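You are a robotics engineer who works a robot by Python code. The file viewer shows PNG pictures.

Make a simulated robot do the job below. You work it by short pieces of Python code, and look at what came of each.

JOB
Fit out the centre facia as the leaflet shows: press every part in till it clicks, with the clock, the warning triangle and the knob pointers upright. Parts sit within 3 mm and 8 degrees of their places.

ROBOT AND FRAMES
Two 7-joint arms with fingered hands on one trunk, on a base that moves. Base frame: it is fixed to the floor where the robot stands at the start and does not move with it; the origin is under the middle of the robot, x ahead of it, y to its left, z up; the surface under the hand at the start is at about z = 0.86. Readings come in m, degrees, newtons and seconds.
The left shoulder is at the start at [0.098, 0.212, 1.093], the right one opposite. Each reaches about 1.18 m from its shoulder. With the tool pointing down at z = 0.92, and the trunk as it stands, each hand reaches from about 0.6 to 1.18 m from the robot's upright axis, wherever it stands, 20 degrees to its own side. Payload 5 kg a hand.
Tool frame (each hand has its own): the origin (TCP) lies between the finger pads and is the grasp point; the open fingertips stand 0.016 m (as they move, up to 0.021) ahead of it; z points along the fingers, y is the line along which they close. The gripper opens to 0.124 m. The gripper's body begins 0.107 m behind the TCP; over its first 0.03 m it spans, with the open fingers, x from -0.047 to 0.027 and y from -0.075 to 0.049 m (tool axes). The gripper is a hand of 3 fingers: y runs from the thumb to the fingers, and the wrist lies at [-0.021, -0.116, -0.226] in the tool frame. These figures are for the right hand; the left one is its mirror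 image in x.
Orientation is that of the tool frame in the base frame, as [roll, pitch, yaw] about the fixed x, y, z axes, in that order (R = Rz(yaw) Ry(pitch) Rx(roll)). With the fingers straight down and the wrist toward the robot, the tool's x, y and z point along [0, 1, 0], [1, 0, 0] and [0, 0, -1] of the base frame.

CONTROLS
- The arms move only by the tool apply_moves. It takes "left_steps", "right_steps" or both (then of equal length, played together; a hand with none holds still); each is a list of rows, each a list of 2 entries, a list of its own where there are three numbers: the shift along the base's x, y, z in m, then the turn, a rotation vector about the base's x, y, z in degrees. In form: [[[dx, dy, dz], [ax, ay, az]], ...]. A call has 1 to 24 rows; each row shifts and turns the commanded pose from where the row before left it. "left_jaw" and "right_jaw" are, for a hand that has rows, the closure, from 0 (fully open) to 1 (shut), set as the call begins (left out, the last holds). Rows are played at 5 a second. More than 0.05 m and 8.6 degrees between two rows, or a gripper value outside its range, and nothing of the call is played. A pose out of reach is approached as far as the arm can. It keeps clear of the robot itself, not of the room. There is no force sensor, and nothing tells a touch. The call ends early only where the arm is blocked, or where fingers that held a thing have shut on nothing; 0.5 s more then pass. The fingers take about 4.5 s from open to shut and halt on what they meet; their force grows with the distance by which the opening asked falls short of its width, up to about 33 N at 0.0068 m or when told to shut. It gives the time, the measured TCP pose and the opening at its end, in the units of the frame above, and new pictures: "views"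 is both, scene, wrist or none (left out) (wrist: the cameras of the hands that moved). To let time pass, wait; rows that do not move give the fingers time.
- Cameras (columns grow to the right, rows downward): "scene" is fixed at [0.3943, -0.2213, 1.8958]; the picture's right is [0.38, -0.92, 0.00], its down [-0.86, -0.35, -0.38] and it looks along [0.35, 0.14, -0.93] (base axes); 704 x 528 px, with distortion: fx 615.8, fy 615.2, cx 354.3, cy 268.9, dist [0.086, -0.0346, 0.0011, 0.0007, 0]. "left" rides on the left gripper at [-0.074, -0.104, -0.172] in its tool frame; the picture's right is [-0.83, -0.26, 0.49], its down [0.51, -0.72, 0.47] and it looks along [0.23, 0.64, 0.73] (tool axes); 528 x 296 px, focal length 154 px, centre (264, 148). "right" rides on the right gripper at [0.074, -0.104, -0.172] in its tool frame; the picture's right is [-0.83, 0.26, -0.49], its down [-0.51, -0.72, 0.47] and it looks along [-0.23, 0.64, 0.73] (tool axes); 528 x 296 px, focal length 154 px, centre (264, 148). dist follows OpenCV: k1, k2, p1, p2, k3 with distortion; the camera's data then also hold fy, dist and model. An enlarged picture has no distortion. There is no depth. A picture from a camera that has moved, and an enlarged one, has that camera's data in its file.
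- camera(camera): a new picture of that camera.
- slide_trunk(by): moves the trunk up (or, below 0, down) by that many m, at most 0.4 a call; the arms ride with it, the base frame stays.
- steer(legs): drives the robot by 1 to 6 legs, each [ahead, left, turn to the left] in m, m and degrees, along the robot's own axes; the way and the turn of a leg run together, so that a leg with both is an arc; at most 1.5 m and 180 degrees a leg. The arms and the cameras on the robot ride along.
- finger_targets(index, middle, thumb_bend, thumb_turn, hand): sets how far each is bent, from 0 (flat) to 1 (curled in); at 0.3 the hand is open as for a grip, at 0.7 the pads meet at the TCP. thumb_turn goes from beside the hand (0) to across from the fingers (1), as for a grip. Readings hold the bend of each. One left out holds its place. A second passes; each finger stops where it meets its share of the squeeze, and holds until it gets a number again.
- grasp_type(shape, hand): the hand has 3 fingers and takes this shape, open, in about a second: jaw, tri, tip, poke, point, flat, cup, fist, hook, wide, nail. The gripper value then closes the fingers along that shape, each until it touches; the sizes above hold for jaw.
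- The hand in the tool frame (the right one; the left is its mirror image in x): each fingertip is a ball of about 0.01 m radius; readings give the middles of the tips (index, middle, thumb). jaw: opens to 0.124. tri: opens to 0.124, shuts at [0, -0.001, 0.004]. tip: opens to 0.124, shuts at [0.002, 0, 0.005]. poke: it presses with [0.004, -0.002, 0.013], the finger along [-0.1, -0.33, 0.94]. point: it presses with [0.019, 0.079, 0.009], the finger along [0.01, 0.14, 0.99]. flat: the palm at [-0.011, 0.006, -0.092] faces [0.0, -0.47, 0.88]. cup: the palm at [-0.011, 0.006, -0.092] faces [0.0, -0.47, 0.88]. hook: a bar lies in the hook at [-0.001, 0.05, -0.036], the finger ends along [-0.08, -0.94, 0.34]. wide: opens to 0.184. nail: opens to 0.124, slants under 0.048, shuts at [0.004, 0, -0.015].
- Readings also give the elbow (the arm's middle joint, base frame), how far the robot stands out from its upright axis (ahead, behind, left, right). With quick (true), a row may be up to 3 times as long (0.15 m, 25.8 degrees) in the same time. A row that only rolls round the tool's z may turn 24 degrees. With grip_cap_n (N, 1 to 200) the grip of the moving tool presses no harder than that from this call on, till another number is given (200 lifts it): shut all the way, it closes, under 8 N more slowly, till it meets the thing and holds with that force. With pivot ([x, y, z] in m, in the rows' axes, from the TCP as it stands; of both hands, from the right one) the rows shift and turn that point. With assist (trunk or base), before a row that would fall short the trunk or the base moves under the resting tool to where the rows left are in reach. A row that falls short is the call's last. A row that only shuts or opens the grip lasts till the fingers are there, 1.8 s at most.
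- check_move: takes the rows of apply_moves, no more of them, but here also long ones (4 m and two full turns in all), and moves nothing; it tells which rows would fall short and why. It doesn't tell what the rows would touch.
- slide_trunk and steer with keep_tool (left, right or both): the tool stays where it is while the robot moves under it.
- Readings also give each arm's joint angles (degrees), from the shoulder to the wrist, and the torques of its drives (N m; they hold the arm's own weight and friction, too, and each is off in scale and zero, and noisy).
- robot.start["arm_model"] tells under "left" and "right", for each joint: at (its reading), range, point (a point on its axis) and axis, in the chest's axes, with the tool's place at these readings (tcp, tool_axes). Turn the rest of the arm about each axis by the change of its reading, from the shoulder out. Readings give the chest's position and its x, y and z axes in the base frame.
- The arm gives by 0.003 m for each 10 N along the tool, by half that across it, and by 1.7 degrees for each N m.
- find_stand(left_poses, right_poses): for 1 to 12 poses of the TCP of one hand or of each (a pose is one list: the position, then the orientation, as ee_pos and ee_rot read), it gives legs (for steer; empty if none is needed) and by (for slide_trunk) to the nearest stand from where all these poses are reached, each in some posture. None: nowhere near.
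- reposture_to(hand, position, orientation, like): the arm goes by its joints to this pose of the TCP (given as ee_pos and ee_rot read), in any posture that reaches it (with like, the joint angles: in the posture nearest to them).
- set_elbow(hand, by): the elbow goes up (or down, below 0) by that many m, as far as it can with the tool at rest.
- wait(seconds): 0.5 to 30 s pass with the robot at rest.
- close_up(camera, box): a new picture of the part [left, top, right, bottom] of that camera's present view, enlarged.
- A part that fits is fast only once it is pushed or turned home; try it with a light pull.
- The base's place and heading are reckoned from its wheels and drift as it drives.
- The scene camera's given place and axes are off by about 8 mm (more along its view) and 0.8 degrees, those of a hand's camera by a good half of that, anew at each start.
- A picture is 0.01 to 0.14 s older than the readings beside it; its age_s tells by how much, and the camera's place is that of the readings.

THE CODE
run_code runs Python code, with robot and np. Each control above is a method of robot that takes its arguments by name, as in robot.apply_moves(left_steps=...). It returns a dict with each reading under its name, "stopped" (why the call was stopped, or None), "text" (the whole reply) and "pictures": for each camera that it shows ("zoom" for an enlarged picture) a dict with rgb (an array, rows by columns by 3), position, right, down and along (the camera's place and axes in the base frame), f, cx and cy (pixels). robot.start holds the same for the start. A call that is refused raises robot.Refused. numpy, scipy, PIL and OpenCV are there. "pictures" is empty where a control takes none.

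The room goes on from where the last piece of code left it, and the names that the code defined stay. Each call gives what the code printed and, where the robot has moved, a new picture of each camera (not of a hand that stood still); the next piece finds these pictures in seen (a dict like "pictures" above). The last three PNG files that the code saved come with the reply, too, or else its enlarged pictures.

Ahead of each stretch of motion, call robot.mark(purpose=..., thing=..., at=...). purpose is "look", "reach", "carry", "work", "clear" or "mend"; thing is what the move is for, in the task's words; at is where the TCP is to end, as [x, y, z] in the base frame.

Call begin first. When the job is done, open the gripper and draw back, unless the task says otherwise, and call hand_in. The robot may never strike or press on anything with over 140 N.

Request:
begin()

```text
The code runs in /workdir/runs/start0.
time_s: 0.0
left_ee_pos: [0.6337, 0.2195, 1.1515]
left_ee_rot: [180.0, 0.0, 90.0]
left_opening: 0.1239
left_shape: jaw
left_bend: [0.3, 0.3, 0.3, 0.97]
left_fingertips: [[-0.0086, 0.071, 0.0049], [0.0158, 0.0713, 0.0052], [0.0001, -0.0724, 0.0009]]
left_joint angles: [121.2, 50.8, -42.3, 122.4, -105.4, 113.5, -122.4]
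left_joint torques: [27.11, 2.03, 7.96, -1.41, -0.55, -0.61, 0.03]
left_elbow: [0.4208, 0.5673, 1.0964]
right_ee_pos: [0.6187, -0.2523, 1.1518]
right_ee_rot: [-179.9, 0.0, 90.1]
right_opening: 0.1237
right_shape: jaw
right_bend: [0.3, 0.3, 0.3, 0.97]
right_fingertips: [[0.0091, 0.0707, 0.0036], [-0.0154, 0.0718, 0.0048], [0.0, -0.0723, 0.0019]]
right_joint angles: [117.2, 53.4, -36.3, 123.7, -104.8, 115.0, -125.3]
right_joint torques: [23.25, 1.27, 13.26, -3.09, -1.15, -0.59, 0.4]
right_elbow: [0.3999, -0.5845, 1.0747]
trunk travel left (down, up): [-0.282, 0.281]
robot x, y, heading: [-0.0026, 0.0009, -0.2]
stands out: [0.729, 0.296, 0.662, 0.678]
chest position: [0.0819, 0.0004, 1.1049]
chest axes: [[0.8109, 0.0, -0.5852], [0.0, 1.0, 0.0], [0.5852, 0.0, 0.8109]]
at 0 s; pictures: scene, right, left
```

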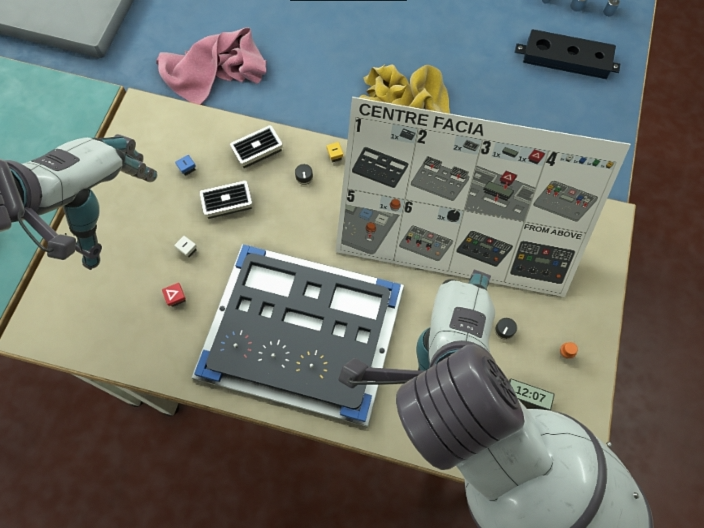

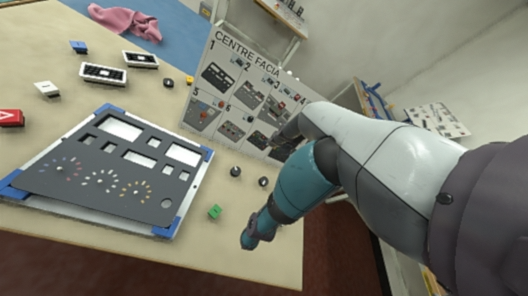

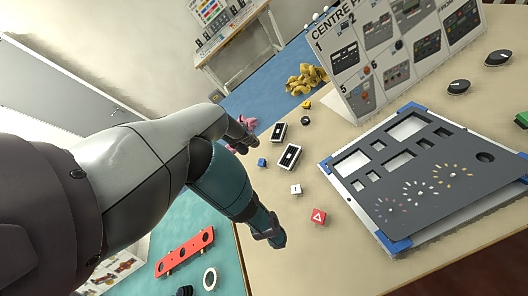

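```python
from PIL import Image
import cv2, json
def save(p,name,scale=1):
    im=Image.fromarray(p['rgb'])
    if scale!=1: im=im.resize((int(im.width*scale),int(im.height*scale)),Image.LANCZOS)
    im.save(name)
r=robot.close_up(camera='scene',box=[330,90,640,300]); z=r['pictures']['zoom']; print(r['text']); print({k:v for k,v in z.items() if k!='rgb'}, z['rgb'].shape)
save(z,'leaf.png')
print(robot.start.keys())
print(robot.start['arm_model'])
print({k:v for k,v in robot.start['pictures']['scene'].items() if k!='rgb'})
```

```text
2.31 times; it has an f, cx and cy of its own
{'position': array([ 0.3943, -0.2213,  1.8958]), 'right': array([ 0.3803, -0.9249,  0.    ]), 'down': array([-0.8558, -0.3519, -0.3792]), 'along': array([ 0.3508,  0.1442, -0.9253]), 'f': 1421.2, 'cx': 55.9, 'cy': 431.8, 'age_s': 0.022} (525, 704, 3)
dict_keys(['stopped', 'text', 'time_s', 'left_ee_pos', 'left_ee_rot', 'left_opening', 'left_shape', 'left_bend', 'left_fingertips', 'left_joint angles', 'left_joint torques', 'left_elbow', 'right_ee_pos', 'right_ee_rot', 'right_opening', 'right_shape', 'right_bend', 'right_fingertips', 'right_joint angles', 'right_joint torques', 'right_elbow', 'trunk travel left (down, up)', 'robot x, y, heading', 'stands out', 'chest position', 'chest axes', 'pictures', 'arm_model'])
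{'left': {'at': [121.22, 50.83, -42.3, 122.37, -105.4, 113.51, -122.39], 'range': [[-66.0, 170.0], [-23.0, 147.0], [-147.0, 147.0], [2.0, 144.0], [-164.0, 164.0], [-115.0, 115.0], [-172.0, 172.0]], 'point': [[0.02, 0.1279, 0.0], [0.02, 0.2117, 0.0], [0.0975, 0.323, 0.047], [0.2806, 0.5674, 0.1891], [0.2649, 0.4733, 0.2994], [0.1939, 0.2409, 0.4757], [0.2465, 0.2409, 0.4595]], 'axis': [[0.0, -1.0, 0.0], [-0.5184, 0.0, 0.8552], [-0.5401, -0.7753, -0.3274], [0.8392, -0.4672, -0.2782], [0.2361, 0.7741, -0.5874], [0.2493, 0.536, 0.8065], [-0.9554, 0.0002, 0.2952]], 'slides': [False, False, False, False, False, False, False], 'tcp': [0.4198, 0.2195, 0.3607], 'tool_axes': [[0.0, 1.0, -0.0004], [0.8108, 0.0002, 0.5854], [0.5854, -0.0003, -0.8108]]}, 'right': {'at': [117.16, 53.36, -36.29, 123.74, -104.8, 115.01, -125.34], 'range': [[-66.0, 170.0], [-23.0, 147.0], [-147.0, 147.0], [2.0, 144.0], [-164.0, 164.0], [-115.0, 115.0], [-172.0, 172.0]], 'point': [[0.02, -0.128, 0.0], [0.02, -0.2117, 0.0], [0.0962, -0.3269, 0.0391], [0.276, -0.5829, 0.1639], [0.2576, -0.4954, 0.279], [0.1827, -0.2734, 0.4668], [0.2353, -0.2734, 0.4506]], 'axis': [[0.0, -1.0, 0.0], [0.4565, 0.0, -0.8897], [0.5309, -0.8024, 0.2724], [-0.8457, -0.481, 0.2313], [-0.2495, 0.7394, 0.6254], [-0.2402, 0.5784, -0.7796], [0.9556, -0.0003, -0.2946]], 'slides': [False, False, False, False, False, False, False], 'tcp': [0.4087, -0.2521, 0.3519], 'tool_axes': [[0.0002, 1.0, -0.0001], [0.8104, -0.0001, 0.5859], [0.5859, -0.0002, -0.8104]]}}
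{'position': array([ 0.3943, -0.2213,  1.8958]), 'right': array([ 0.3803, -0.9249,  0.    ]), 'down': array([-0.8558, -0.3519, -0.3792]), 'along': array([ 0.3508,  0.1442, -0.9253]), 'f': 615.8, 'cx': 354.3, 'cy': 268.9, 'fy': 615.2, 'dist': array([ 0.086 , -0.0346,  0.0011,  0.0007,  0.    ]), 'model': 'radial', 'age_s': 0.022}
at 0 s; pictures: leaf.png
```

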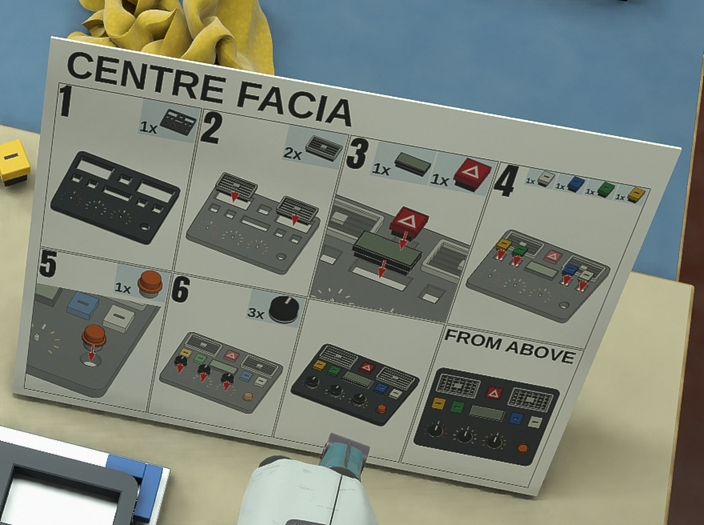

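```python
def zoom(box,name=None,cam='scene'):
    z=robot.close_up(camera=cam,box=box)['pictures']['zoom']
    if name: save(z,name)
    return z
z1=zoom([495,215,595,290],'a.png')
z2=zoom([405,130,545,235],'b.png')
z3=zoom([520,145,630,227],'c.png')
```

```text
at 0 s; pictures: a.png, b.png, c.png
```

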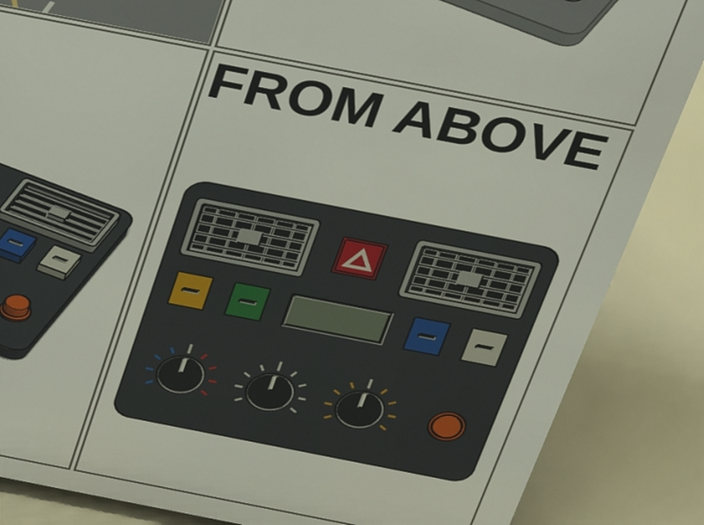

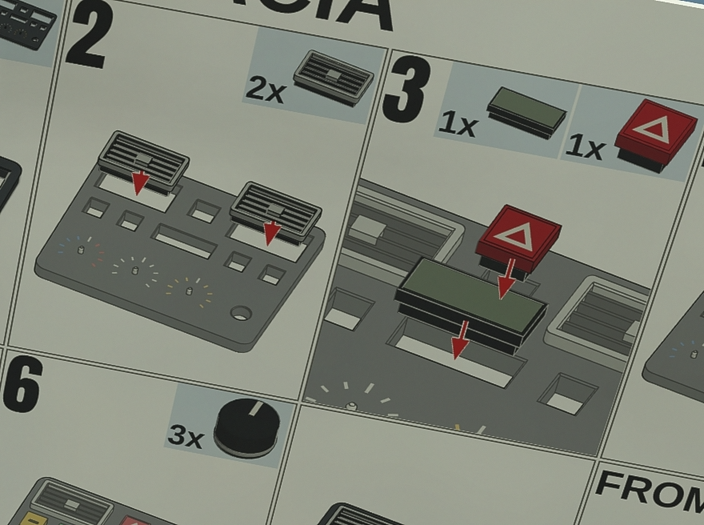

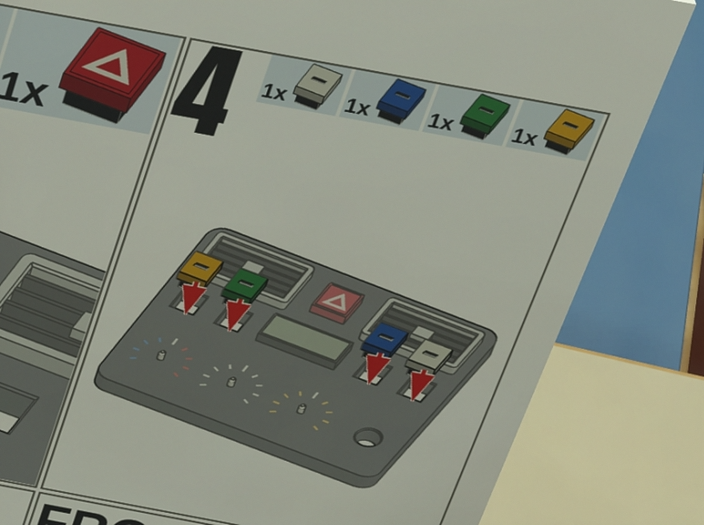

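```python
z1=zoom([335,180,465,277],'a.png')
z2=zoom([440,205,540,280],'b.png')
zf=zoom([180,235,420,425],'c.png')
```

```text
at 0 s; pictures: a.png, b.png, c.png
```

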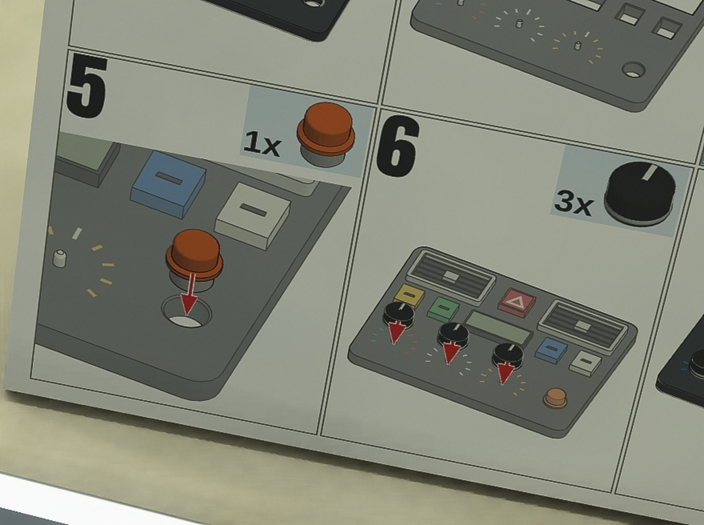

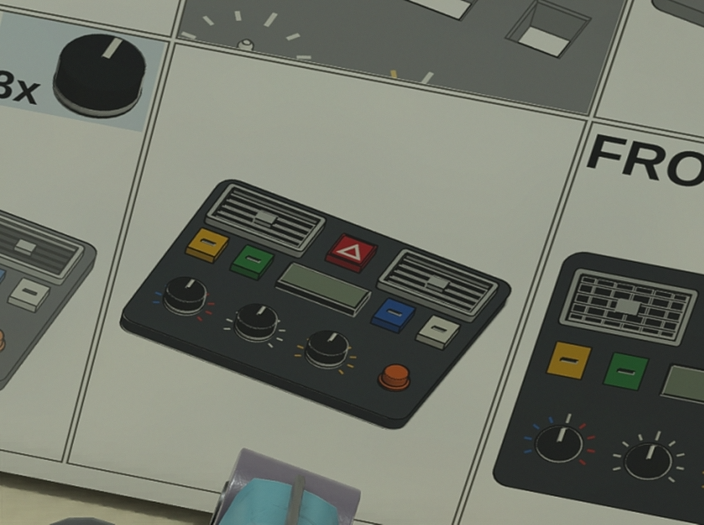

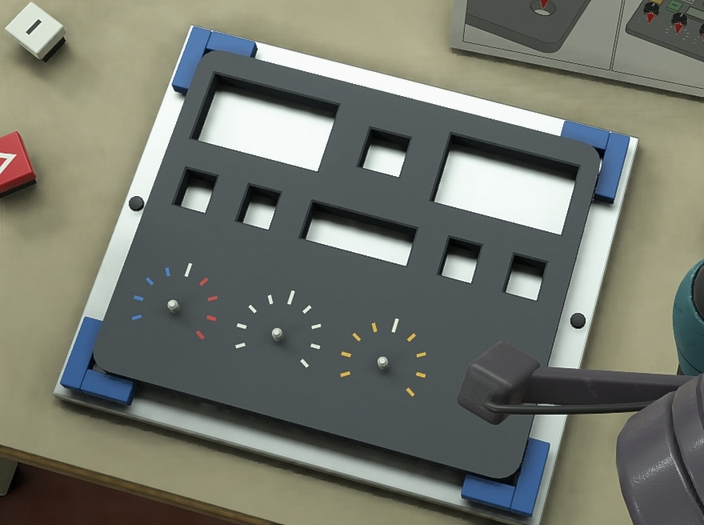

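```python
z1=zoom([165,110,355,240],'a.png')
z2=zoom([130,220,260,320],'b.png')
z3=zoom([470,300,620,420],'c.png')
```

```text
at 0 s; pictures: a.png, b.png, c.png
```

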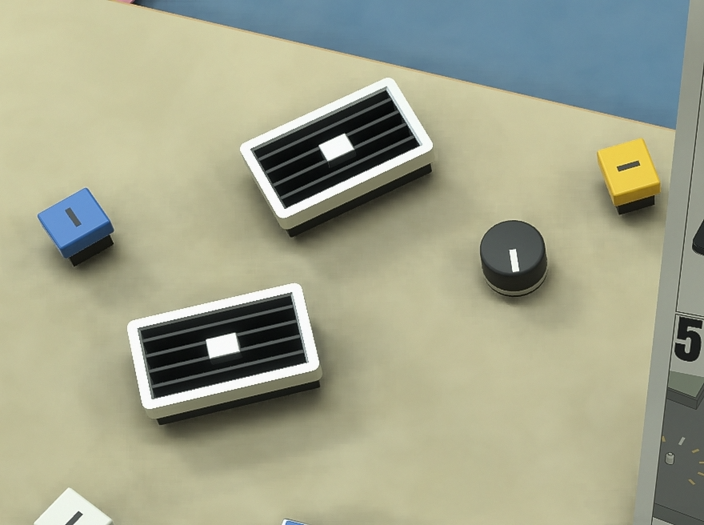

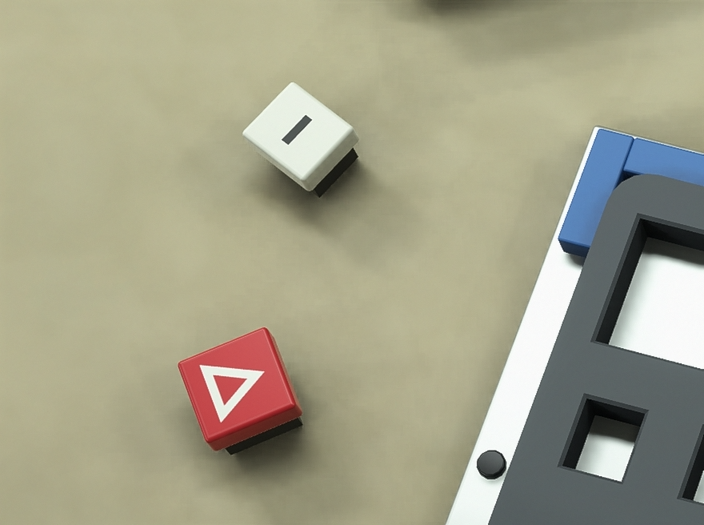

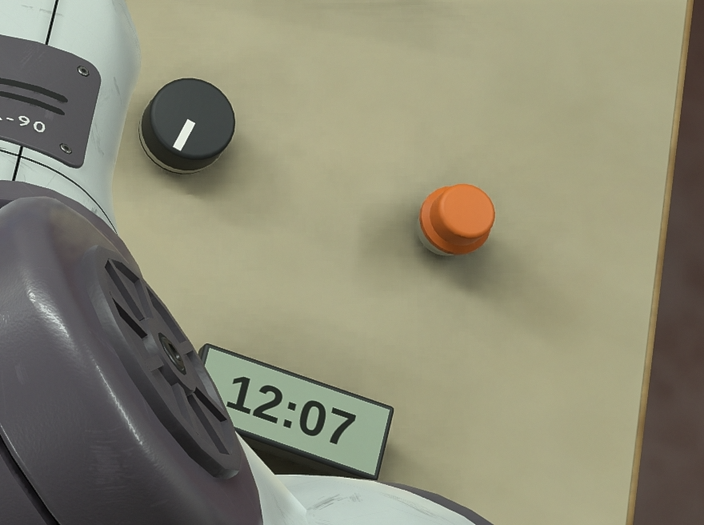

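```python
zr1=zoom([0,90,240,250],'a.png','right')
zr2=zoom([180,140,310,240],'b.png','right')
zl1=zoom([310,80,528,270],'c.png','left')
for z in (zr1,zr2,zl1): print({k:v for k,v in z.items() if k!='rgb'}, z['rgb'].shape)
```

```text
{'position': array([ 0.514 , -0.1785,  1.3244]), 'right': array([ 0.2615, -0.8297,  0.4932]), 'down': array([-0.7211, -0.5075, -0.4715]), 'along': array([ 0.6415, -0.2324, -0.7311]), 'f': 284.5, 'cx': 488.4, 'cy': 107.3, 'age_s': 0.021} (296, 528, 3)
{'position': array([ 0.514 , -0.1785,  1.3244]), 'right': array([ 0.2615, -0.8297,  0.4932]), 'down': array([-0.7211, -0.5075, -0.4715]), 'along': array([ 0.6415, -0.2324, -0.7311]), 'f': 455.2, 'cx': 320.2, 'cy': 23.7, 'age_s': 0.021} (296, 528, 3)
{'position': array([0.5294, 0.146 , 1.3235]), 'right': array([-0.261 , -0.8306, -0.4918]), 'down': array([-0.7208,  0.5066, -0.4731]), 'along': array([ 0.642,  0.231, -0.731]), 'f': 239.6, 'cx': 116.7, 'cy': 105.9, 'age_s': 0.015} (296, 528, 3)
at 0 s; pictures: a.png, b.png, c.png
```

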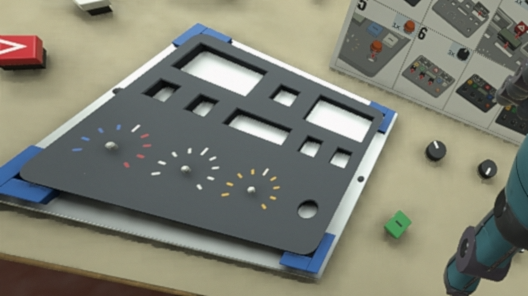

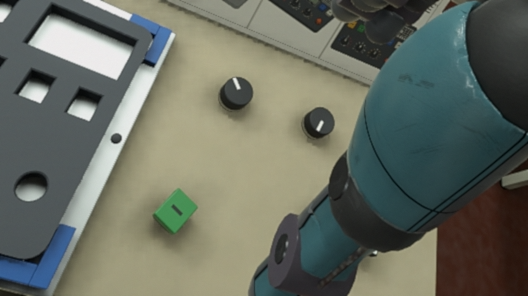

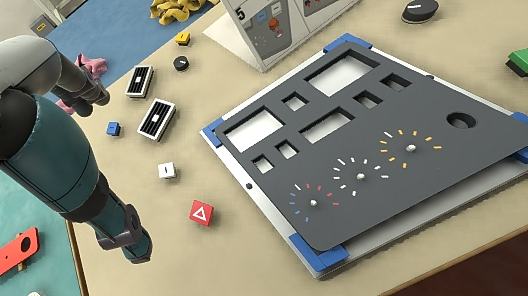

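```python
from scipy.spatial.transform import Rotation as Rot
from scipy.optimize import least_squares
from PIL import ImageDraw
np.set_printoptions(precision=4,suppress=True,linewidth=160)
def axes(p):
    R=np.array([p['right'],p['down'],p['along']]).T
    U,_,Vt=np.linalg.svd(R); return U@Vt
def proj(p,X):
    X=np.atleast_2d(X); c=(X-p['position'])@axes(p)
    x=c[:,0]/c[:,2]; y=c[:,1]/c[:,2]
    if 'dist' in p:
        k1,k2,p1,p2,k3=p['dist']; r2=x*x+y*y; s=1+k1*r2+k2*r2**2+k3*r2**3
        x,y=x*s+2*p1*x*y+p2*(r2+2*x*x), y*s+p1*(r2+2*y*y)+2*p2*x*y
    return np.c_[p['f']*x+p['cx'],p.get('fy',p['f'])*y+p['cy']]
def nrm(p,uv):
    uv=np.atleast_2d(np.array(uv,float))
    if 'dist' in p:
        K=np.array([[p['f'],0,p['cx']],[0,p['fy'],p['cy']],[0,0,1]])
        return cv2.undistortPoints(uv[:,None,:],K,np.array(p['dist']))[:,0,:]
    return np.c_[(uv[:,0]-p['cx'])/p['f'],(uv[:,1]-p['cy'])/p['f']]
def ray(p,uv):
    n=nrm(p,uv); d=np.c_[n,np.ones(len(n))]@axes(p).T
    return d/np.linalg.norm(d,axis=1)[:,None]
def onz(p,uv,z):
    d=ray(p,uv); t=(z-p['position'][2])/d[:,2]
    return p['position']+d*t[:,None]
def tri(obs):
    A=np.zeros((3,3)); b=np.zeros(3); L=[]
    for p,uv in obs:
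        d=ray(p,uv)[0]; M=np.eye(3)-np.outer(d,d); A+=M; b+=M@p['position']; L.append((M,p['position']))
    X=np.linalg.solve(A,b)
    return X,[np.linalg.norm(M@(X-o)) for M,o in L]
P0=robot.start['pictures']
for nm,a,b,c in [('s1',(173,305),(111,146),(314,203)),('s2',(277,333),(186,169),(361,176)),('s3',(383,362),(251,189),(412,147))]:
    print(nm,tri([(zf,a),(zr1,b),(zl1,c)]),tri([(zr1,b),(zl1,c)]))
print(tri([(zf,(136,203)),(zr1,(117,91)),(zl1,(248,186))]))
print(tri([(zf,(578,320)),(zr1,(360,179)),(zl1,(430,77))]))
S1=zoom([225,240,342,328],'a.png'); S2=zoom([295,265,412,353],'b.png'); S3=zoom([190,310,307,398],'c.png')
print(S1['f'],S1['rgb'].shape)
```

```text
s1 (array([0.5735, 0.0653, 0.8858]), [np.float64(0.002623771433799355), np.float64(0.0017579855020216281), np.float64(0.001062956799648916)]) (array([0.5739, 0.0641, 0.8844]), [np.float64(0.0001934177701306004), np.float64(0.00019341777013040276)])
s2 (array([ 0.5812, -0.0018,  0.8873]), [np.float64(0.0035142317653025167), np.float64(0.002801272504348411), np.float64(0.0011518460156703303)]) (array([ 0.5817, -0.0037,  0.8846]), [np.float64(0.0005553706757558295), np.float64(0.0005553706757556825)])
s3 (array([ 0.5884, -0.0687,  0.8908]), [np.float64(0.003515094509585152), np.float64(0.003258348869266459), np.float64(0.0011447657546612853)]) (array([ 0.5889, -0.071 ,  0.8872]), [np.float64(0.0009642175608449736), np.float64(0.0009642175608451072)])
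(array([0.6306, 0.1249, 0.8615]), [np.float64(0.002913297962648064), np.float64(0.001318899292918283), np.float64(0.001795006993534648)])
(array([ 0.6604, -0.1674,  0.873 ]), [np.float64(0.005015986798515827), np.float64(0.005675322718943464), np.float64(0.0015772762366939633)])
3673.4 (525, 704, 3)
at 0 s; pictures: a.png, b.png, c.png
```

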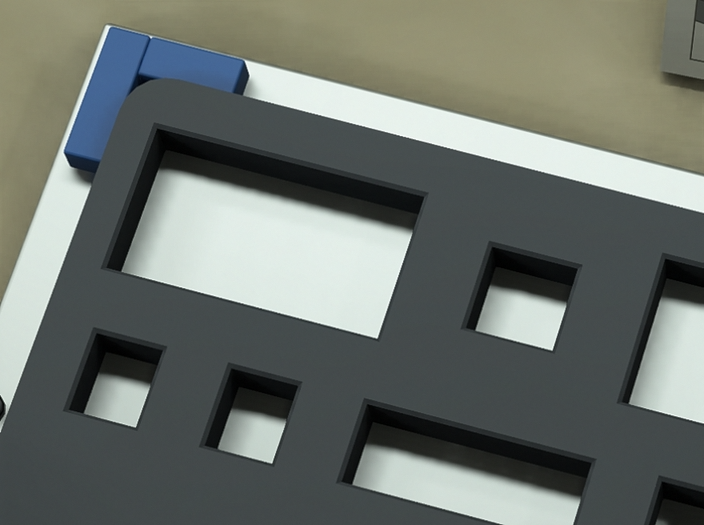

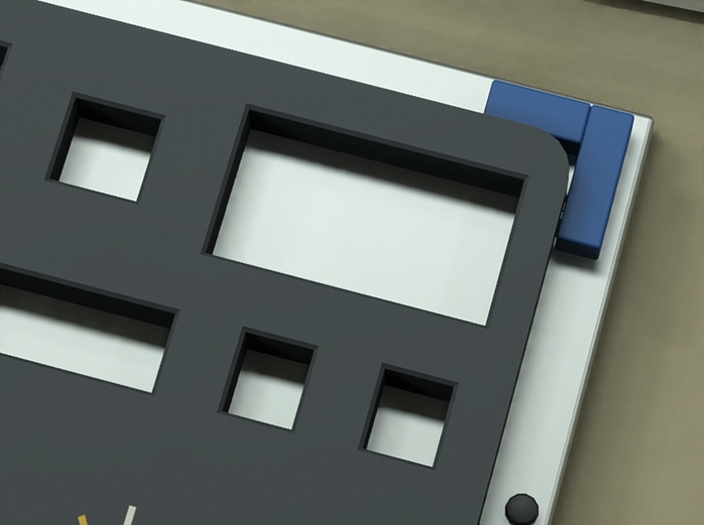

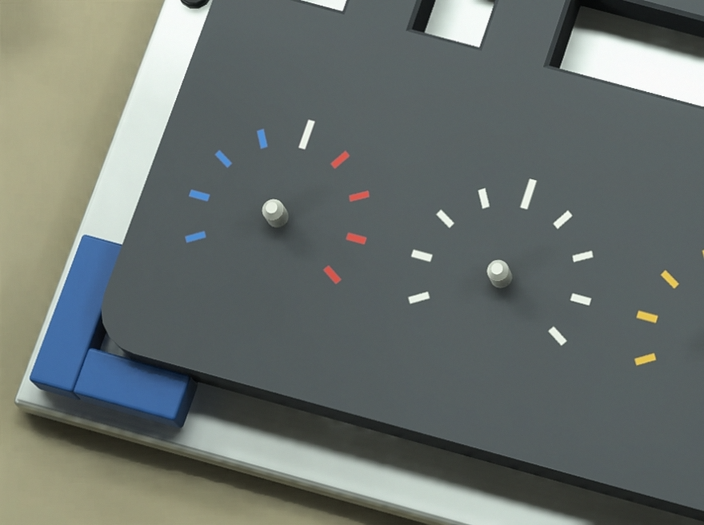

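```python
import time, pickle
def tiles(cam,box,mag=6):
    W,H=(704,528) if cam=='scene' else (528,296)
    w,h=W/mag,H/mag
    l,t,r,b=box; l=max(l,0);t=max(t,0);r=min(r,W);b=min(b,H)
    nx=max(1,int(np.ceil((r-l-w)/(w*0.88)))+1); ny=max(1,int(np.ceil((b-t-h)/(h*0.88)))+1)
    xs=np.linspace(l,r-w,nx) if nx>1 else [np.clip((l+r-w)/2,0,W-w)]
    ys=np.linspace(t,b-h,ny) if ny>1 else [np.clip((t+b-h)/2,0,H-h)]
    out=[]
    for y in ys:
        for x in xs:
            x0=int(round(x));y0=int(round(y))
            out.append(robot.close_up(camera=cam,box=[x0,y0,min(W,x0+int(round(w))),min(H,y0+int(round(h)))])['pictures']['zoom'])
    return out
def mosaic(T,f=None):
    f=f or float(np.median([t['f'] for t in T]))
    ext=np.array([[(-t['cx'])/t['f'],(-t['cy'])/t['f'],(t['rgb'].shape[1]-t['cx'])/t['f'],(t['rgb'].shape[0]-t['cy'])/t['f']] for t in T])
    x0,y0=ext[:,:2].min(0); x1,y1=ext[:,2:].max(0)
    W=int((x1-x0)*f);H=int((y1-y0)*f); cx=-x0*f; cy=-y0*f
    acc=np.zeros((H,W,3),np.float32); ws=np.zeros((H,W),np.float32)
    for t in T:
        s=f/t['f']; M=np.array([[s,0,cx-s*t['cx']],[0,s,cy-s*t['cy']]])
        h,w=t['rgb'].shape[:2]
        wt=np.minimum.outer(np.minimum(np.arange(h),np.arange(h)[::-1]),np.minimum(np.arange(w),np.arange(w)[::-1])).astype(np.float32)
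        wt=np.clip(wt-1,0,None)**2
        wi=cv2.warpAffine(wt,M,(W,H)); im=cv2.warpAffine(t['rgb'],M,(W,H),flags=cv2.INTER_CUBIC,borderMode=cv2.BORDER_REPLICATE).astype(np.float32)
        ov=(wi>4)&(ws>4)
        if ov.sum()>200:
            g=(acc[ov]/ws[ov][:,None]).mean()/max(im[ov].mean(),1); im*=g
        acc+=im*wi[...,None]; ws+=wi
    img=acc/np.maximum(ws,1e-6)[...,None]
    img*=min(250/np.percentile(img,99.7),2)
    p={k:T[0][k] for k in('position','right','down','along')}
    p.update(f=f,cx=cx,cy=cy,rgb=np.clip(img,0,255).astype(np.uint8)); return p
t=time.time()
TS=tiles('scene',[150,115,600,430]); print(len(TS),time.time()-t)
MS0=mosaic(TS); print(MS0['rgb'].shape,time.time()-t)
TR=tiles('right',[0,30,290,245]); MR0=mosaic(TR)
TL=tiles('left',[250,40,528,265]); ML0=mosaic(TL); print(time.time()-t)
save(MS0,'a.png',0.5); save(MR0,'b.png'); save(ML0,'c.png')
```

```text
20 13.490075826644897
(1876, 2679, 3) 17.501545906066895
32.87991714477539
at 0 s; pictures: a.png, b.png, c.png
```

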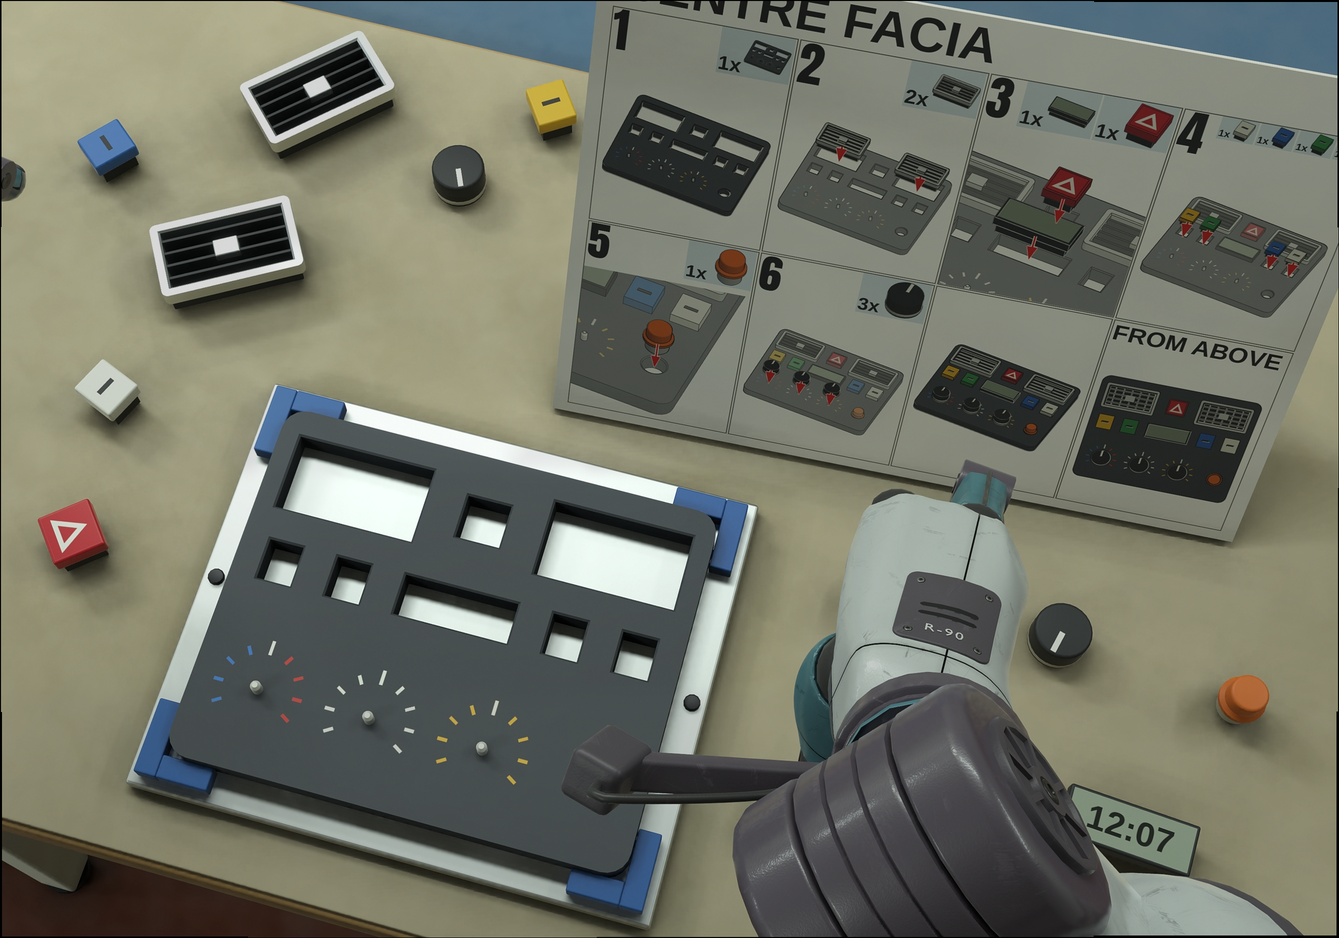

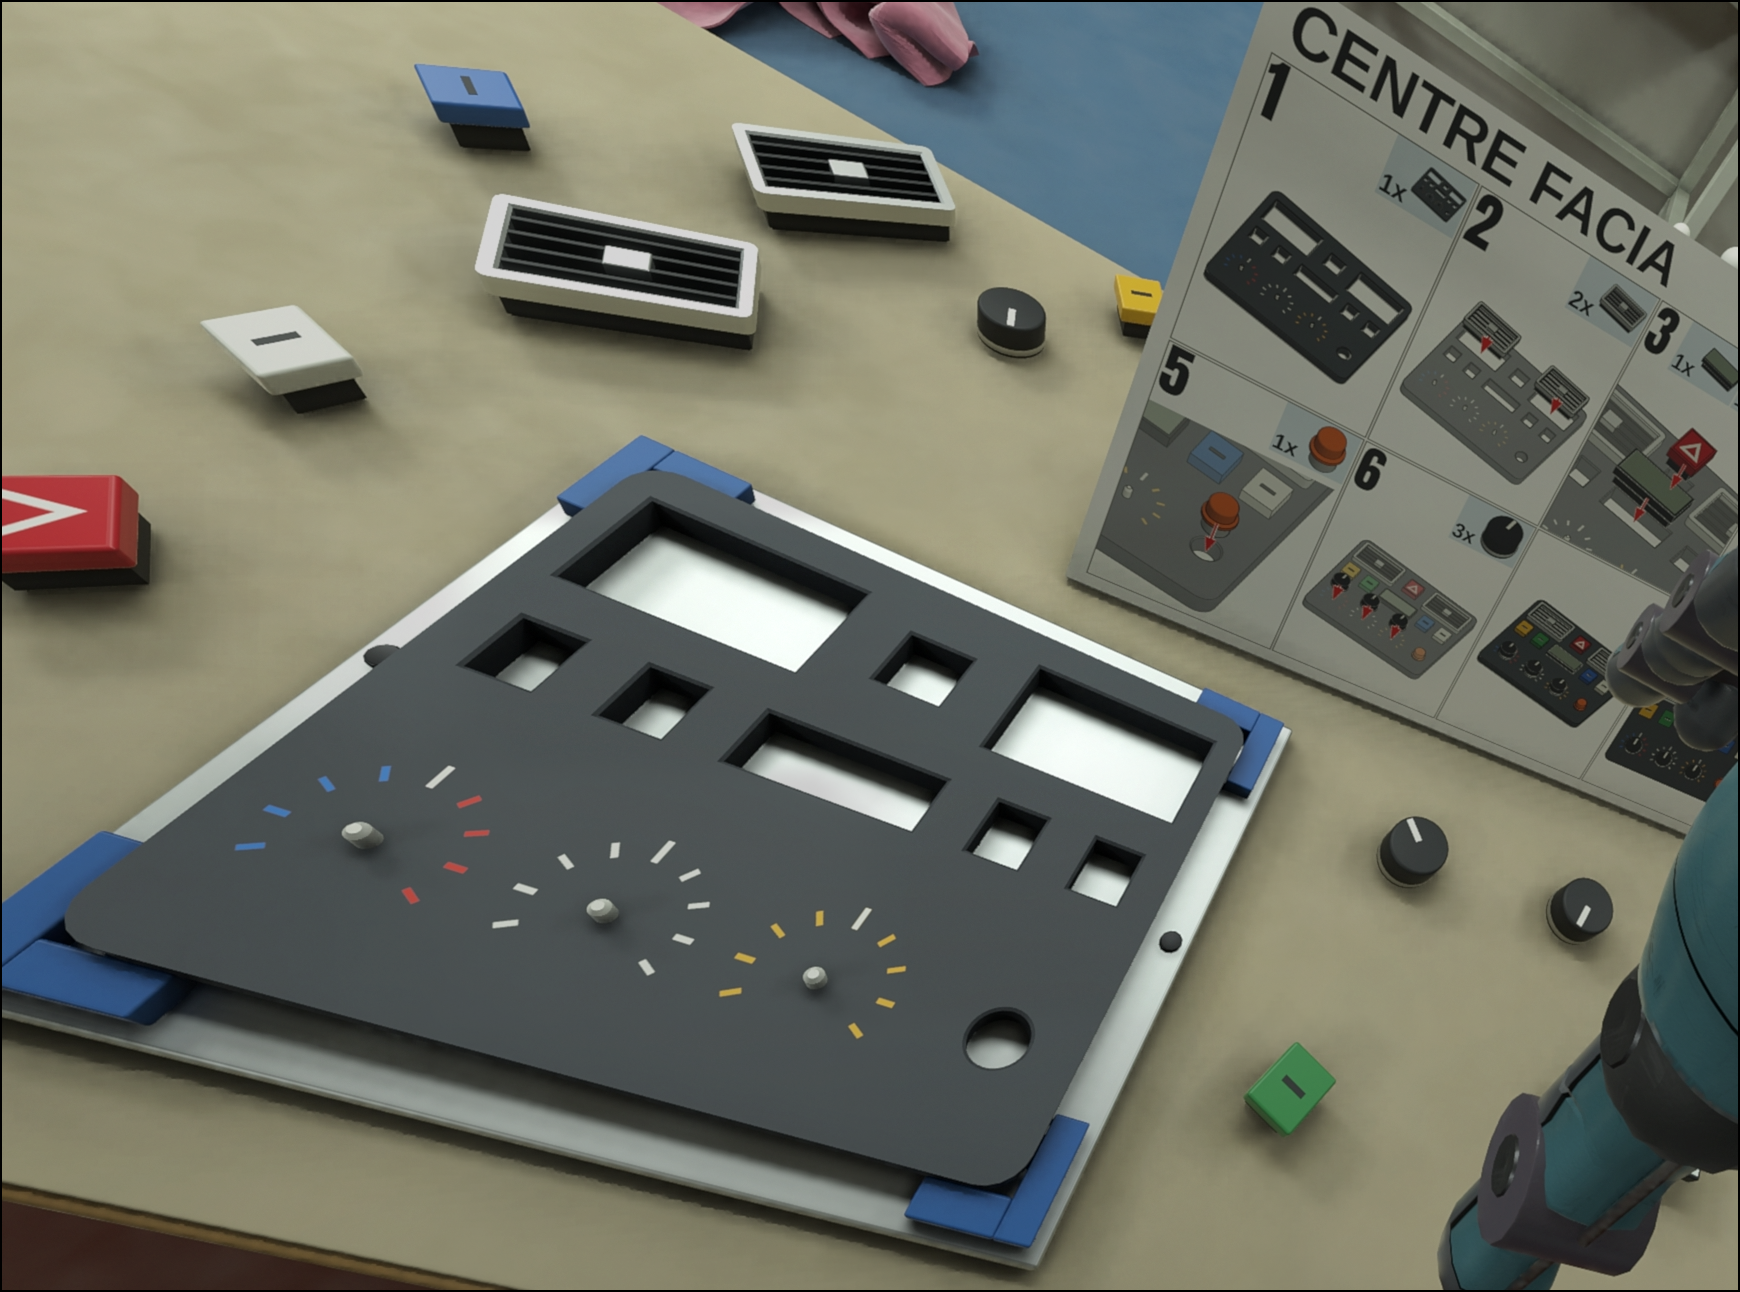

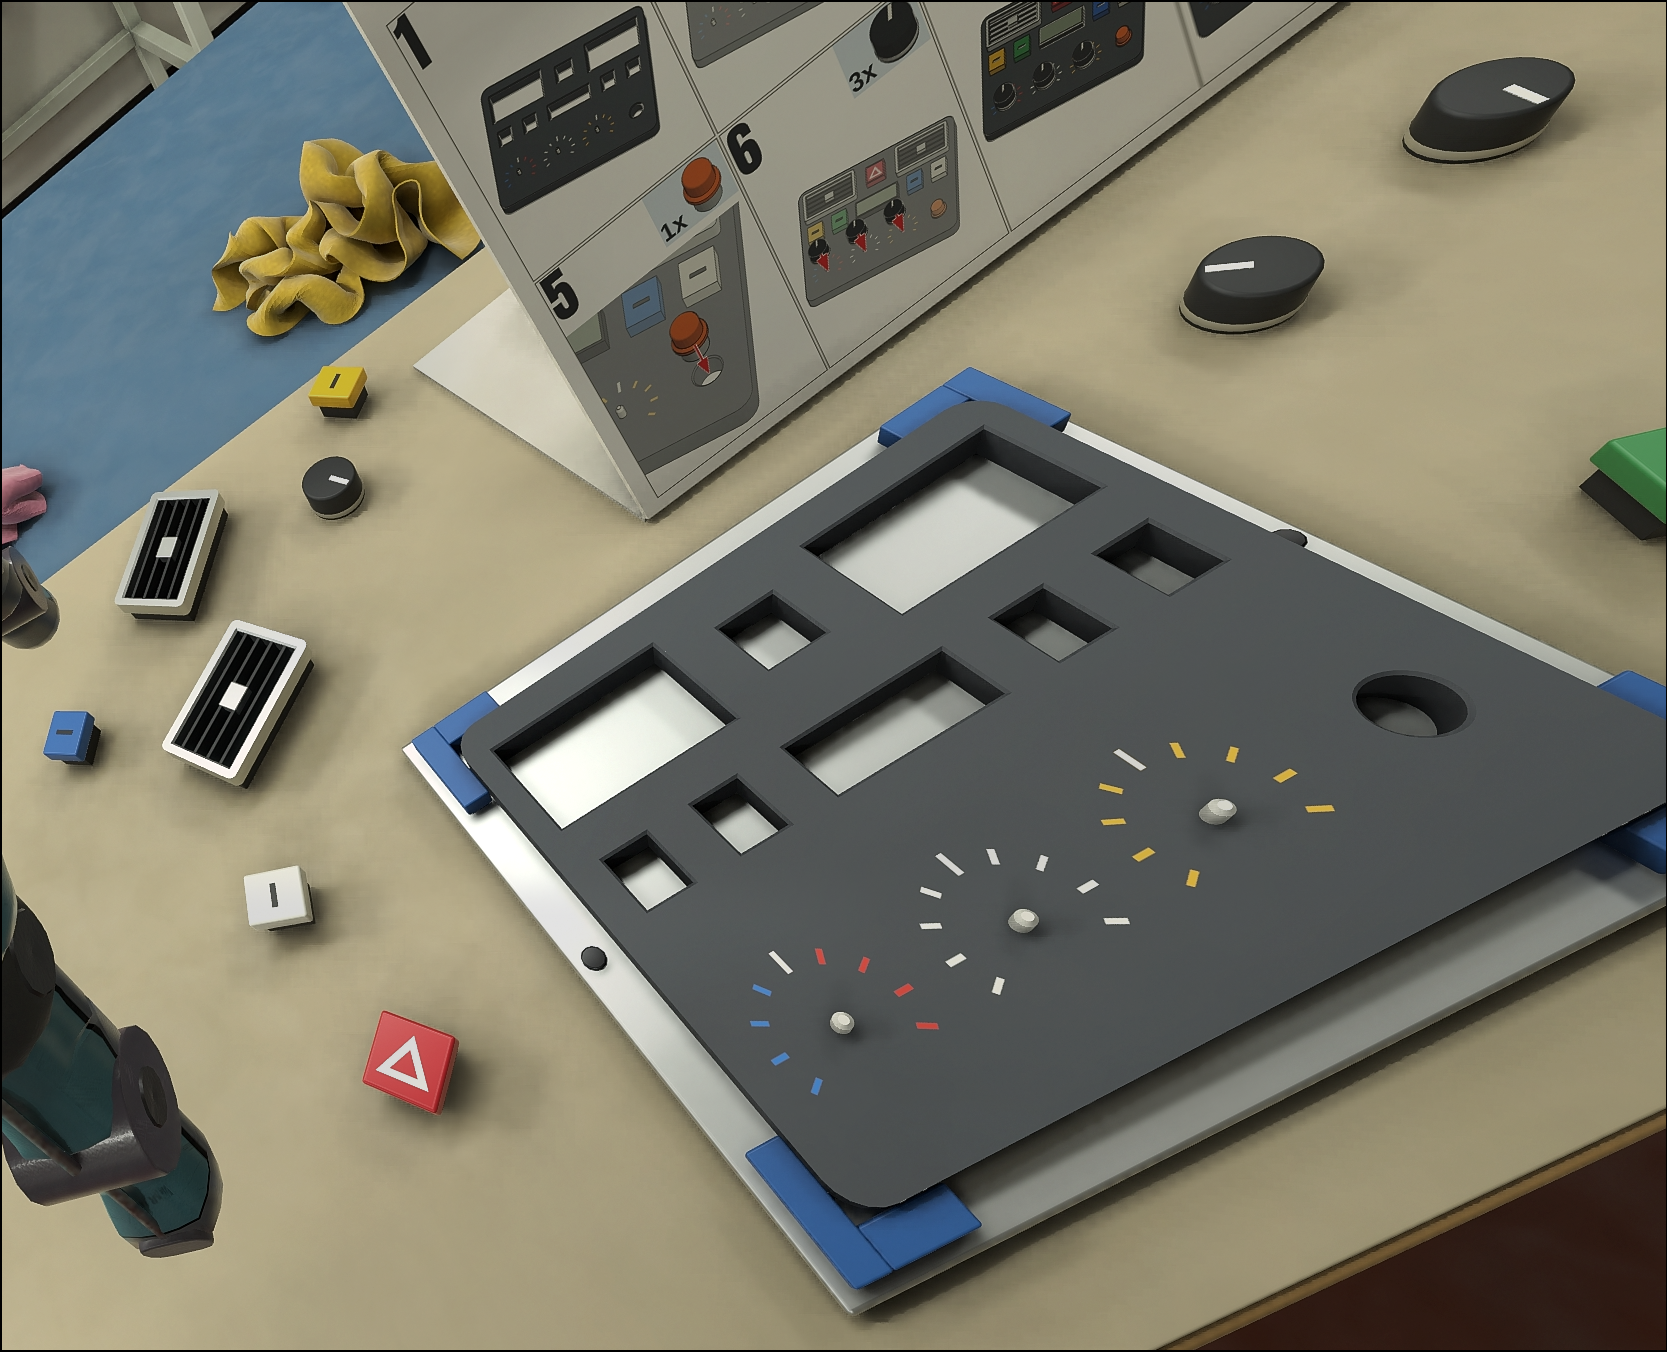

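```python
from scipy import ndimage as ndi
def blob(p,uv,r=30,ret=False):
    u,v=int(round(uv[0])),int(round(uv[1])); img=p['rgb']
    x0,y0=max(u-r,0),max(v-r,0); sub=img[y0:v+r+1,x0:u+r+1].astype(np.float32)
    sub=cv2.GaussianBlur(sub,(0,0),0.7)
    fg=sub[v-y0-1:v-y0+2,u-x0-1:u-x0+2].reshape(-1,3).mean(0)
    d=np.linalg.norm(sub-fg,axis=2)
    lab,_=ndi.label(d<32); m=lab==lab[v-y0,u-x0]
    for it in range(2):
        ring=ndi.binary_dilation(m,iterations=5)&~ndi.binary_dilation(m,iterations=3)
        bg=np.median(sub[ring],axis=0); e=ndi.binary_erosion(m,iterations=1); fg=np.median(sub[e if e.sum()>3 else m],axis=0)
        a=((sub-bg)@(fg-bg))/((fg-bg)@(fg-bg))
        lab,_=ndi.label(a>0.5); m=lab==lab[v-y0,u-x0]
    w=np.clip((a-0.2)/0.6,0,1)*ndi.binary_dilation(m,iterations=2)
    yy,xx=np.mgrid[:w.shape[0],:w.shape[1]]
    c=np.array([(w*xx).sum()/w.sum()+x0,(w*yy).sum()/w.sum()+y0])
    if ret: return c,np.c_[xx[w>0]+x0,yy[w>0]+y0],w[w>0]
    return c
tS=np.array([(217,699),(219,678),(230,660),(250,650),(273,647),(289,660),(298,679),(297,700),(285,718),
(328,730),(329,708),(341,690),(360,680),(383,677),(400,690),(410,709),(409,730),(397,749),
(441,760),(442,739),(453,720),(472,710),(495,708),(512,720),(523,739),(522,761),(511,779)])*2+0.5
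tR=[(250,846),(277,811),(326,784),(385,773),(440,777),(469,801),(477,833),(456,868),(410,895),
(505,923),(525,888),(565,861),(615,850),(663,852),(690,875),(699,905),(683,939),(646,967),
(730,992),(745,958),(777,930),(819,918),(861,918),(886,940),(896,969),(885,1002),(855,1030)]
tL=[(816,1086),(780,1058),(760,1023),(761,989),(780,962),(820,956),(864,964),(903,990),(927,1025),
(998,985),(955,960),(930,926),(930,892),(949,864),(993,856),(1042,862),(1087,886),(1116,921),
(1192,878),(1143,854),(1113,821),(1111,789),(1130,759),(1177,750),(1232,754),(1285,775),(1320,808)]
OBS=[] # (view, name, uv)
VIEWS={'S0':dict(cam='scene',p=MS0),'R0':dict(cam='right',p=MR0),'L0':dict(cam='left',p=ML0)}
for vn,T in (('S0',tS),('R0',tR),('L0',tL)):
    for i,uv in enumerate(T):
        c=blob(VIEWS[vn]['p'],uv)
        if np.linalg.norm(c-uv)>3: print('far',vn,i,c,uv)
        OBS.append((vn,'t%d'%i,c))
marks={'blue':[(214,288),(469,85),(65,732)],'white':[(211,772),(276,338),(273,895)],'yellow':[(1102,203),(1141,294),(335,381)],
'ventA':[(454,491),(627,258),(234,696)],'ventB':[(633,173),(848,168),(166,548)],'knobA':[(919,355),(1011,317),(339,479)],
'knobC':[(2116,1281),(1583,914),(1525,94)],'knobB':[None,(1414,830),(1229,266)],'haz':[(135,1066),None,(405,1066)]}
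for k,v in marks.items():
    for vn,uv in zip(('S0','R0','L0'),v):
        if uv is None: continue
        c=blob(VIEWS[vn]['p'],uv,45); print(k,vn,c-uv); OBS.append((vn,k,c))
for h in('left','right'):
    R=Rot.from_euler('xyz',robot.start[h+'_ee_rot'],degrees=True).as_matrix(); p=P0[h]
    print(h,R.T@(p['position']-robot.start[h+'_ee_pos']),R.T@axes(p))
print(type(robot.start['left_ee_rot']),robot.start['left_ee_rot'],repr(P0['left']['position'].tolist()))
```

```text
blue S0 [-2.0991 -3.0029]
blue R0 [-0.5842  0.0157]
blue L0 [-0.8993 -0.2679]
white S0 [-0.5305  0.2333]
white R0 [-0.492   0.1102]
white L0 [ 0.2887 -0.1686]
yellow S0 [-0.0248 -0.1081]
yellow R0 [ 0.0052 -0.7454]
yellow L0 [-0.4429 -0.4276]
ventA S0 [-2.3369 -0.409 ]
ventA R0 [-0.5634 -0.3791]
ventA L0 [-1.2978 -0.4199]
ventB S0 [ 0.7439 -0.1071]
ventB R0 [-0.4239  0.287 ]
ventB L0 [ 0.3089 -1.2404]
knobA S0 [-0.1657 -0.7589]
knobA R0 [-0.1408 -0.295 ]
knobA L0 [-0.6351  0.443 ]
knobC S0 [-0.0126  2.0854]
knobC R0 [0.2015 1.5274]
knobC L0 [ 0.3103 -0.4029]
knobB R0 [-0.1258 -0.5315]
knobB L0 [-0.0471  0.1826]
haz S0 [-2.7485 -1.6324]
haz L0 [ 0.3651 -0.6211]
left [-0.0735 -0.1043 -0.172 ] [[-0.8307  0.5066  0.231 ]
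 [-0.261  -0.7208  0.6421]
 [ 0.4918  0.4731  0.731 ]]
right [ 0.074  -0.1049 -0.1724] [[-0.8302 -0.5063 -0.2335]
 [ 0.2592 -0.7212  0.6424]
 [-0.4936  0.4728  0.7299]]
<class 'list'> [180.0, 0.0, 90.0] [0.5294, 0.146, 1.3235]
at 0 s; pictures: none, as the robot has not moved
```

```python
CAMS=['scene','left','right']
CAL={c:np.zeros(6) for c in CAMS}
def corr_pose(pos,R,d):
    return pos+R@d[:3], R@Rot.from_rotvec(d[3:]).as_matrix()
def fix(p,cam,extra=None):
    pos,R=corr_pose(np.array(p['position']),axes(p),CAL[cam])
    if extra is not None: pos,R=corr_pose(pos,R,extra)
    q=dict(p); q.update(position=pos,right=R[:,0],down=R[:,1],along=R[:,2]); return q
PTS={}
SAMEZ=[['t%d'%i for i in range(27)],['blue','white','yellow'],['ventA','ventB'],['knobA','knobB','knobC']]
def BA(verbose=True,sv=(0.0004,0.06)):
    global COV
    vs=list(VIEWS); names=sorted({o[1] for o in OBS})
    for n in names:
        if n not in PTS:
            ob=[(fix(VIEWS[v]['p'],VIEWS[v]['cam']),uv) for v,k,uv in OBS if k==n]
            PTS[n]=tri(ob)[0] if len(ob)>1 else onz(ob[0][0],ob[0][1],0.88)[0]
    ni={n:i for i,n in enumerate(names)}
    x0=np.r_[np.concatenate([CAL[c] for c in CAMS]),np.concatenate([VIEWS[v].get('d',np.zeros(6)) for v in vs]),np.concatenate([PTS[n] for n in names])]
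    D=[]
    for v in vs:
        o=[(ni[k],uv) for vv,k,uv in OBS if vv==v]; p=VIEWS[v]['p']
        D.append((np.array([a for a,b in o]),nrm(p,[b for a,b in o]),np.array(p['position']),axes(p),p['f'],CAMS.index(VIEWS[v]['cam'])))
    def res(x,split=False):
        C=x[:18].reshape(3,6); V=x[18:18+6*len(vs)].reshape(-1,6); X=x[18+6*len(vs):].reshape(-1,3); out=[]
        for j,(idx,n,pos,R,f,ci) in enumerate(D):
            pos,R=corr_pose(*corr_pose(pos,R,C[ci]),V[j]); c=(X[idx]-pos)@R
            out.append(((c[:,:2]/c[:,2:]-n)*f/0.5).ravel())
        if split: return out
        out.append(C[0]/np.r_[.006,.006,.012,[np.radians(.6)]*3])
        for i in(1,2): out.append(C[i]/np.r_[.003,.003,.005,[np.radians(.35)]*3])
        for j,d in enumerate(D): out.append(V[j]/(np.r_[[sv[0]]*3,[np.radians(sv[1])]*3]*(0.03 if d[5]==0 else 1)))
        for g in SAMEZ:
            z=X[[ni[k] for k in g if k in ni],2]; out.append((z-z.mean())/0.00005)
        return np.concatenate(out)
    s=least_squares(res,x0,x_scale=1e-3,loss='soft_l1',f_scale=3); x=s.x
    COV=np.linalg.pinv(s.jac.T@s.jac); sd=np.sqrt(np.diag(COV))
    for i,c in enumerate(CAMS):
        CAL[c]=x[6*i:6*i+6]
        if verbose: print(c,(CAL[c][:3]*1e3).round(2),np.degrees(CAL[c][3:]).round(2),'sd',(sd[6*i:6*i+3]*1e3).round(2),np.degrees(sd[6*i+3:6*i+6]).round(2))
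    rr=res(x,True)
    for j,v in enumerate(vs):
        VIEWS[v]['d']=x[18+6*j:24+6*j]
        if verbose: print(v,len(rr[j])//2,'rms px %.2f max %.2f'%(0.5*np.sqrt((rr[j]**2).mean()),0.5*np.abs(rr[j]).max()),(VIEWS[v]['d'][:3]*1e3).round(2),np.degrees(VIEWS[v]['d'][3:]).round(3))
    for n in names: PTS[n]=x[18+6*len(vs)+3*ni[n]:][:3]
    if verbose: print('t13',PTS['t13'],sd[18+6*len(vs)+3*ni['t13']:][:3])
def V(v): return fix(VIEWS[v]['p'],VIEWS[v]['cam'],VIEWS[v].get('d'))
BA()
for k in marks: print(k,PTS[k])
```

```text
scene [ -0.91   0.51 -16.52] [-0.09  0.35  0.84] sd [3.21 2.78 7.34] [0.12 0.16 0.22]
left [ 2.26  0.68 -2.19] [ 0.07 -0.07  0.33] sd [2.69 2.41 3.6 ] [0.17 0.14 0.19]
right [-0.8  -2.42  2.69] [-0.03 -0.69 -0.2 ] sd [2.45 2.38 3.49] [0.15 0.15 0.18]
S0 35 rms px 0.06 max 0.17 [-0.  0. -0.] [-0.  0.  0.]
R0 35 rms px 0.04 max 0.14 [-0.01 -0.04  0.02] [-0.001 -0.017 -0.006]
L0 36 rms px 0.04 max 0.12 [ 0.04  0.01 -0.01] [ 0.002 -0.002  0.009]
t13 [0.6034 0.0012 0.8859] [0.0031 0.0023 0.0067]
blue [0.8646 0.3145 0.8837]
white [0.7097 0.2349 0.8837]
yellow [0.9989 0.058  0.8837]
ventA [0.825  0.2093 0.8833]
ventB [0.9535 0.2055 0.8833]
knobA [0.9265 0.0923 0.88  ]
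knobC [ 0.7678 -0.3538  0.88  ]
knobB [ 0.7636 -0.245   0.88  ]
haz [0.6164 0.2126 0.8837]
at 0 s; pictures: none, as the robot has not moved
```

```python
def facia_frame():
    global FO,FU,FV,FS,FYAW
    T=np.array([PTS['t%d'%i] for i in range(27)]); cs=[]
    for k in range(3):
        q=T[[9*k+i for i in(0,1,2,3,5,6,7,8)],:2]
        s=np.linalg.lstsq(np.c_[2*q,np.ones(8)],(q**2).sum(1),rcond=None)[0]; cs.append(s[:2]); rad=np.sqrt(s[2]+s[:2]@s[:2])
    cs=np.array(cs); FO=np.r_[cs.mean(0),T[:,2].mean()]; d=cs[2]-cs[0]; FS=np.linalg.norm(d)/2
    FU=np.r_[d/np.linalg.norm(d),0]; FV=np.cross([0,0,1],FU); FYAW=np.degrees(np.arctan2(FV[1],FV[0]))
    print('facia',FO,'yaw %.2f pitch %.2f rad %.2f'%(FYAW,FS*1e3,rad*1e3))
facia_frame()
def ortho(p,O,U,Vv,ur,vr,res=0.0002):
    us=np.arange(ur[0],ur[1],res); vs=np.arange(vr[1],vr[0],-res)
    uu,vv=np.meshgrid(us,vs); X=np.array(O)+uu.reshape(-1,1)*np.array(U)+vv.reshape(-1,1)*np.array(Vv)
    m=proj(p,X).astype(np.float32).reshape(len(vs),len(us),2)
    return cv2.remap(p['rgb'],m[...,0],m[...,1],cv2.INTER_CUBIC)
def gam(im,g=0.6): return (255*(im/255.)**g).astype(np.uint8)
for v,n in(('S0','a'),('R0','b'),('L0','c')):
    Image.fromarray(gam(ortho(V(v),FO,FU,FV,(-0.12,0.17),(-0.06,0.17)))).save(n+'.png')
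```

```text
facia [ 0.5784 -0.0015  0.8859] yaw 6.18 pitch 67.12 rad 23.79
at 0 s; pictures: a.png, b.png, c.png
```

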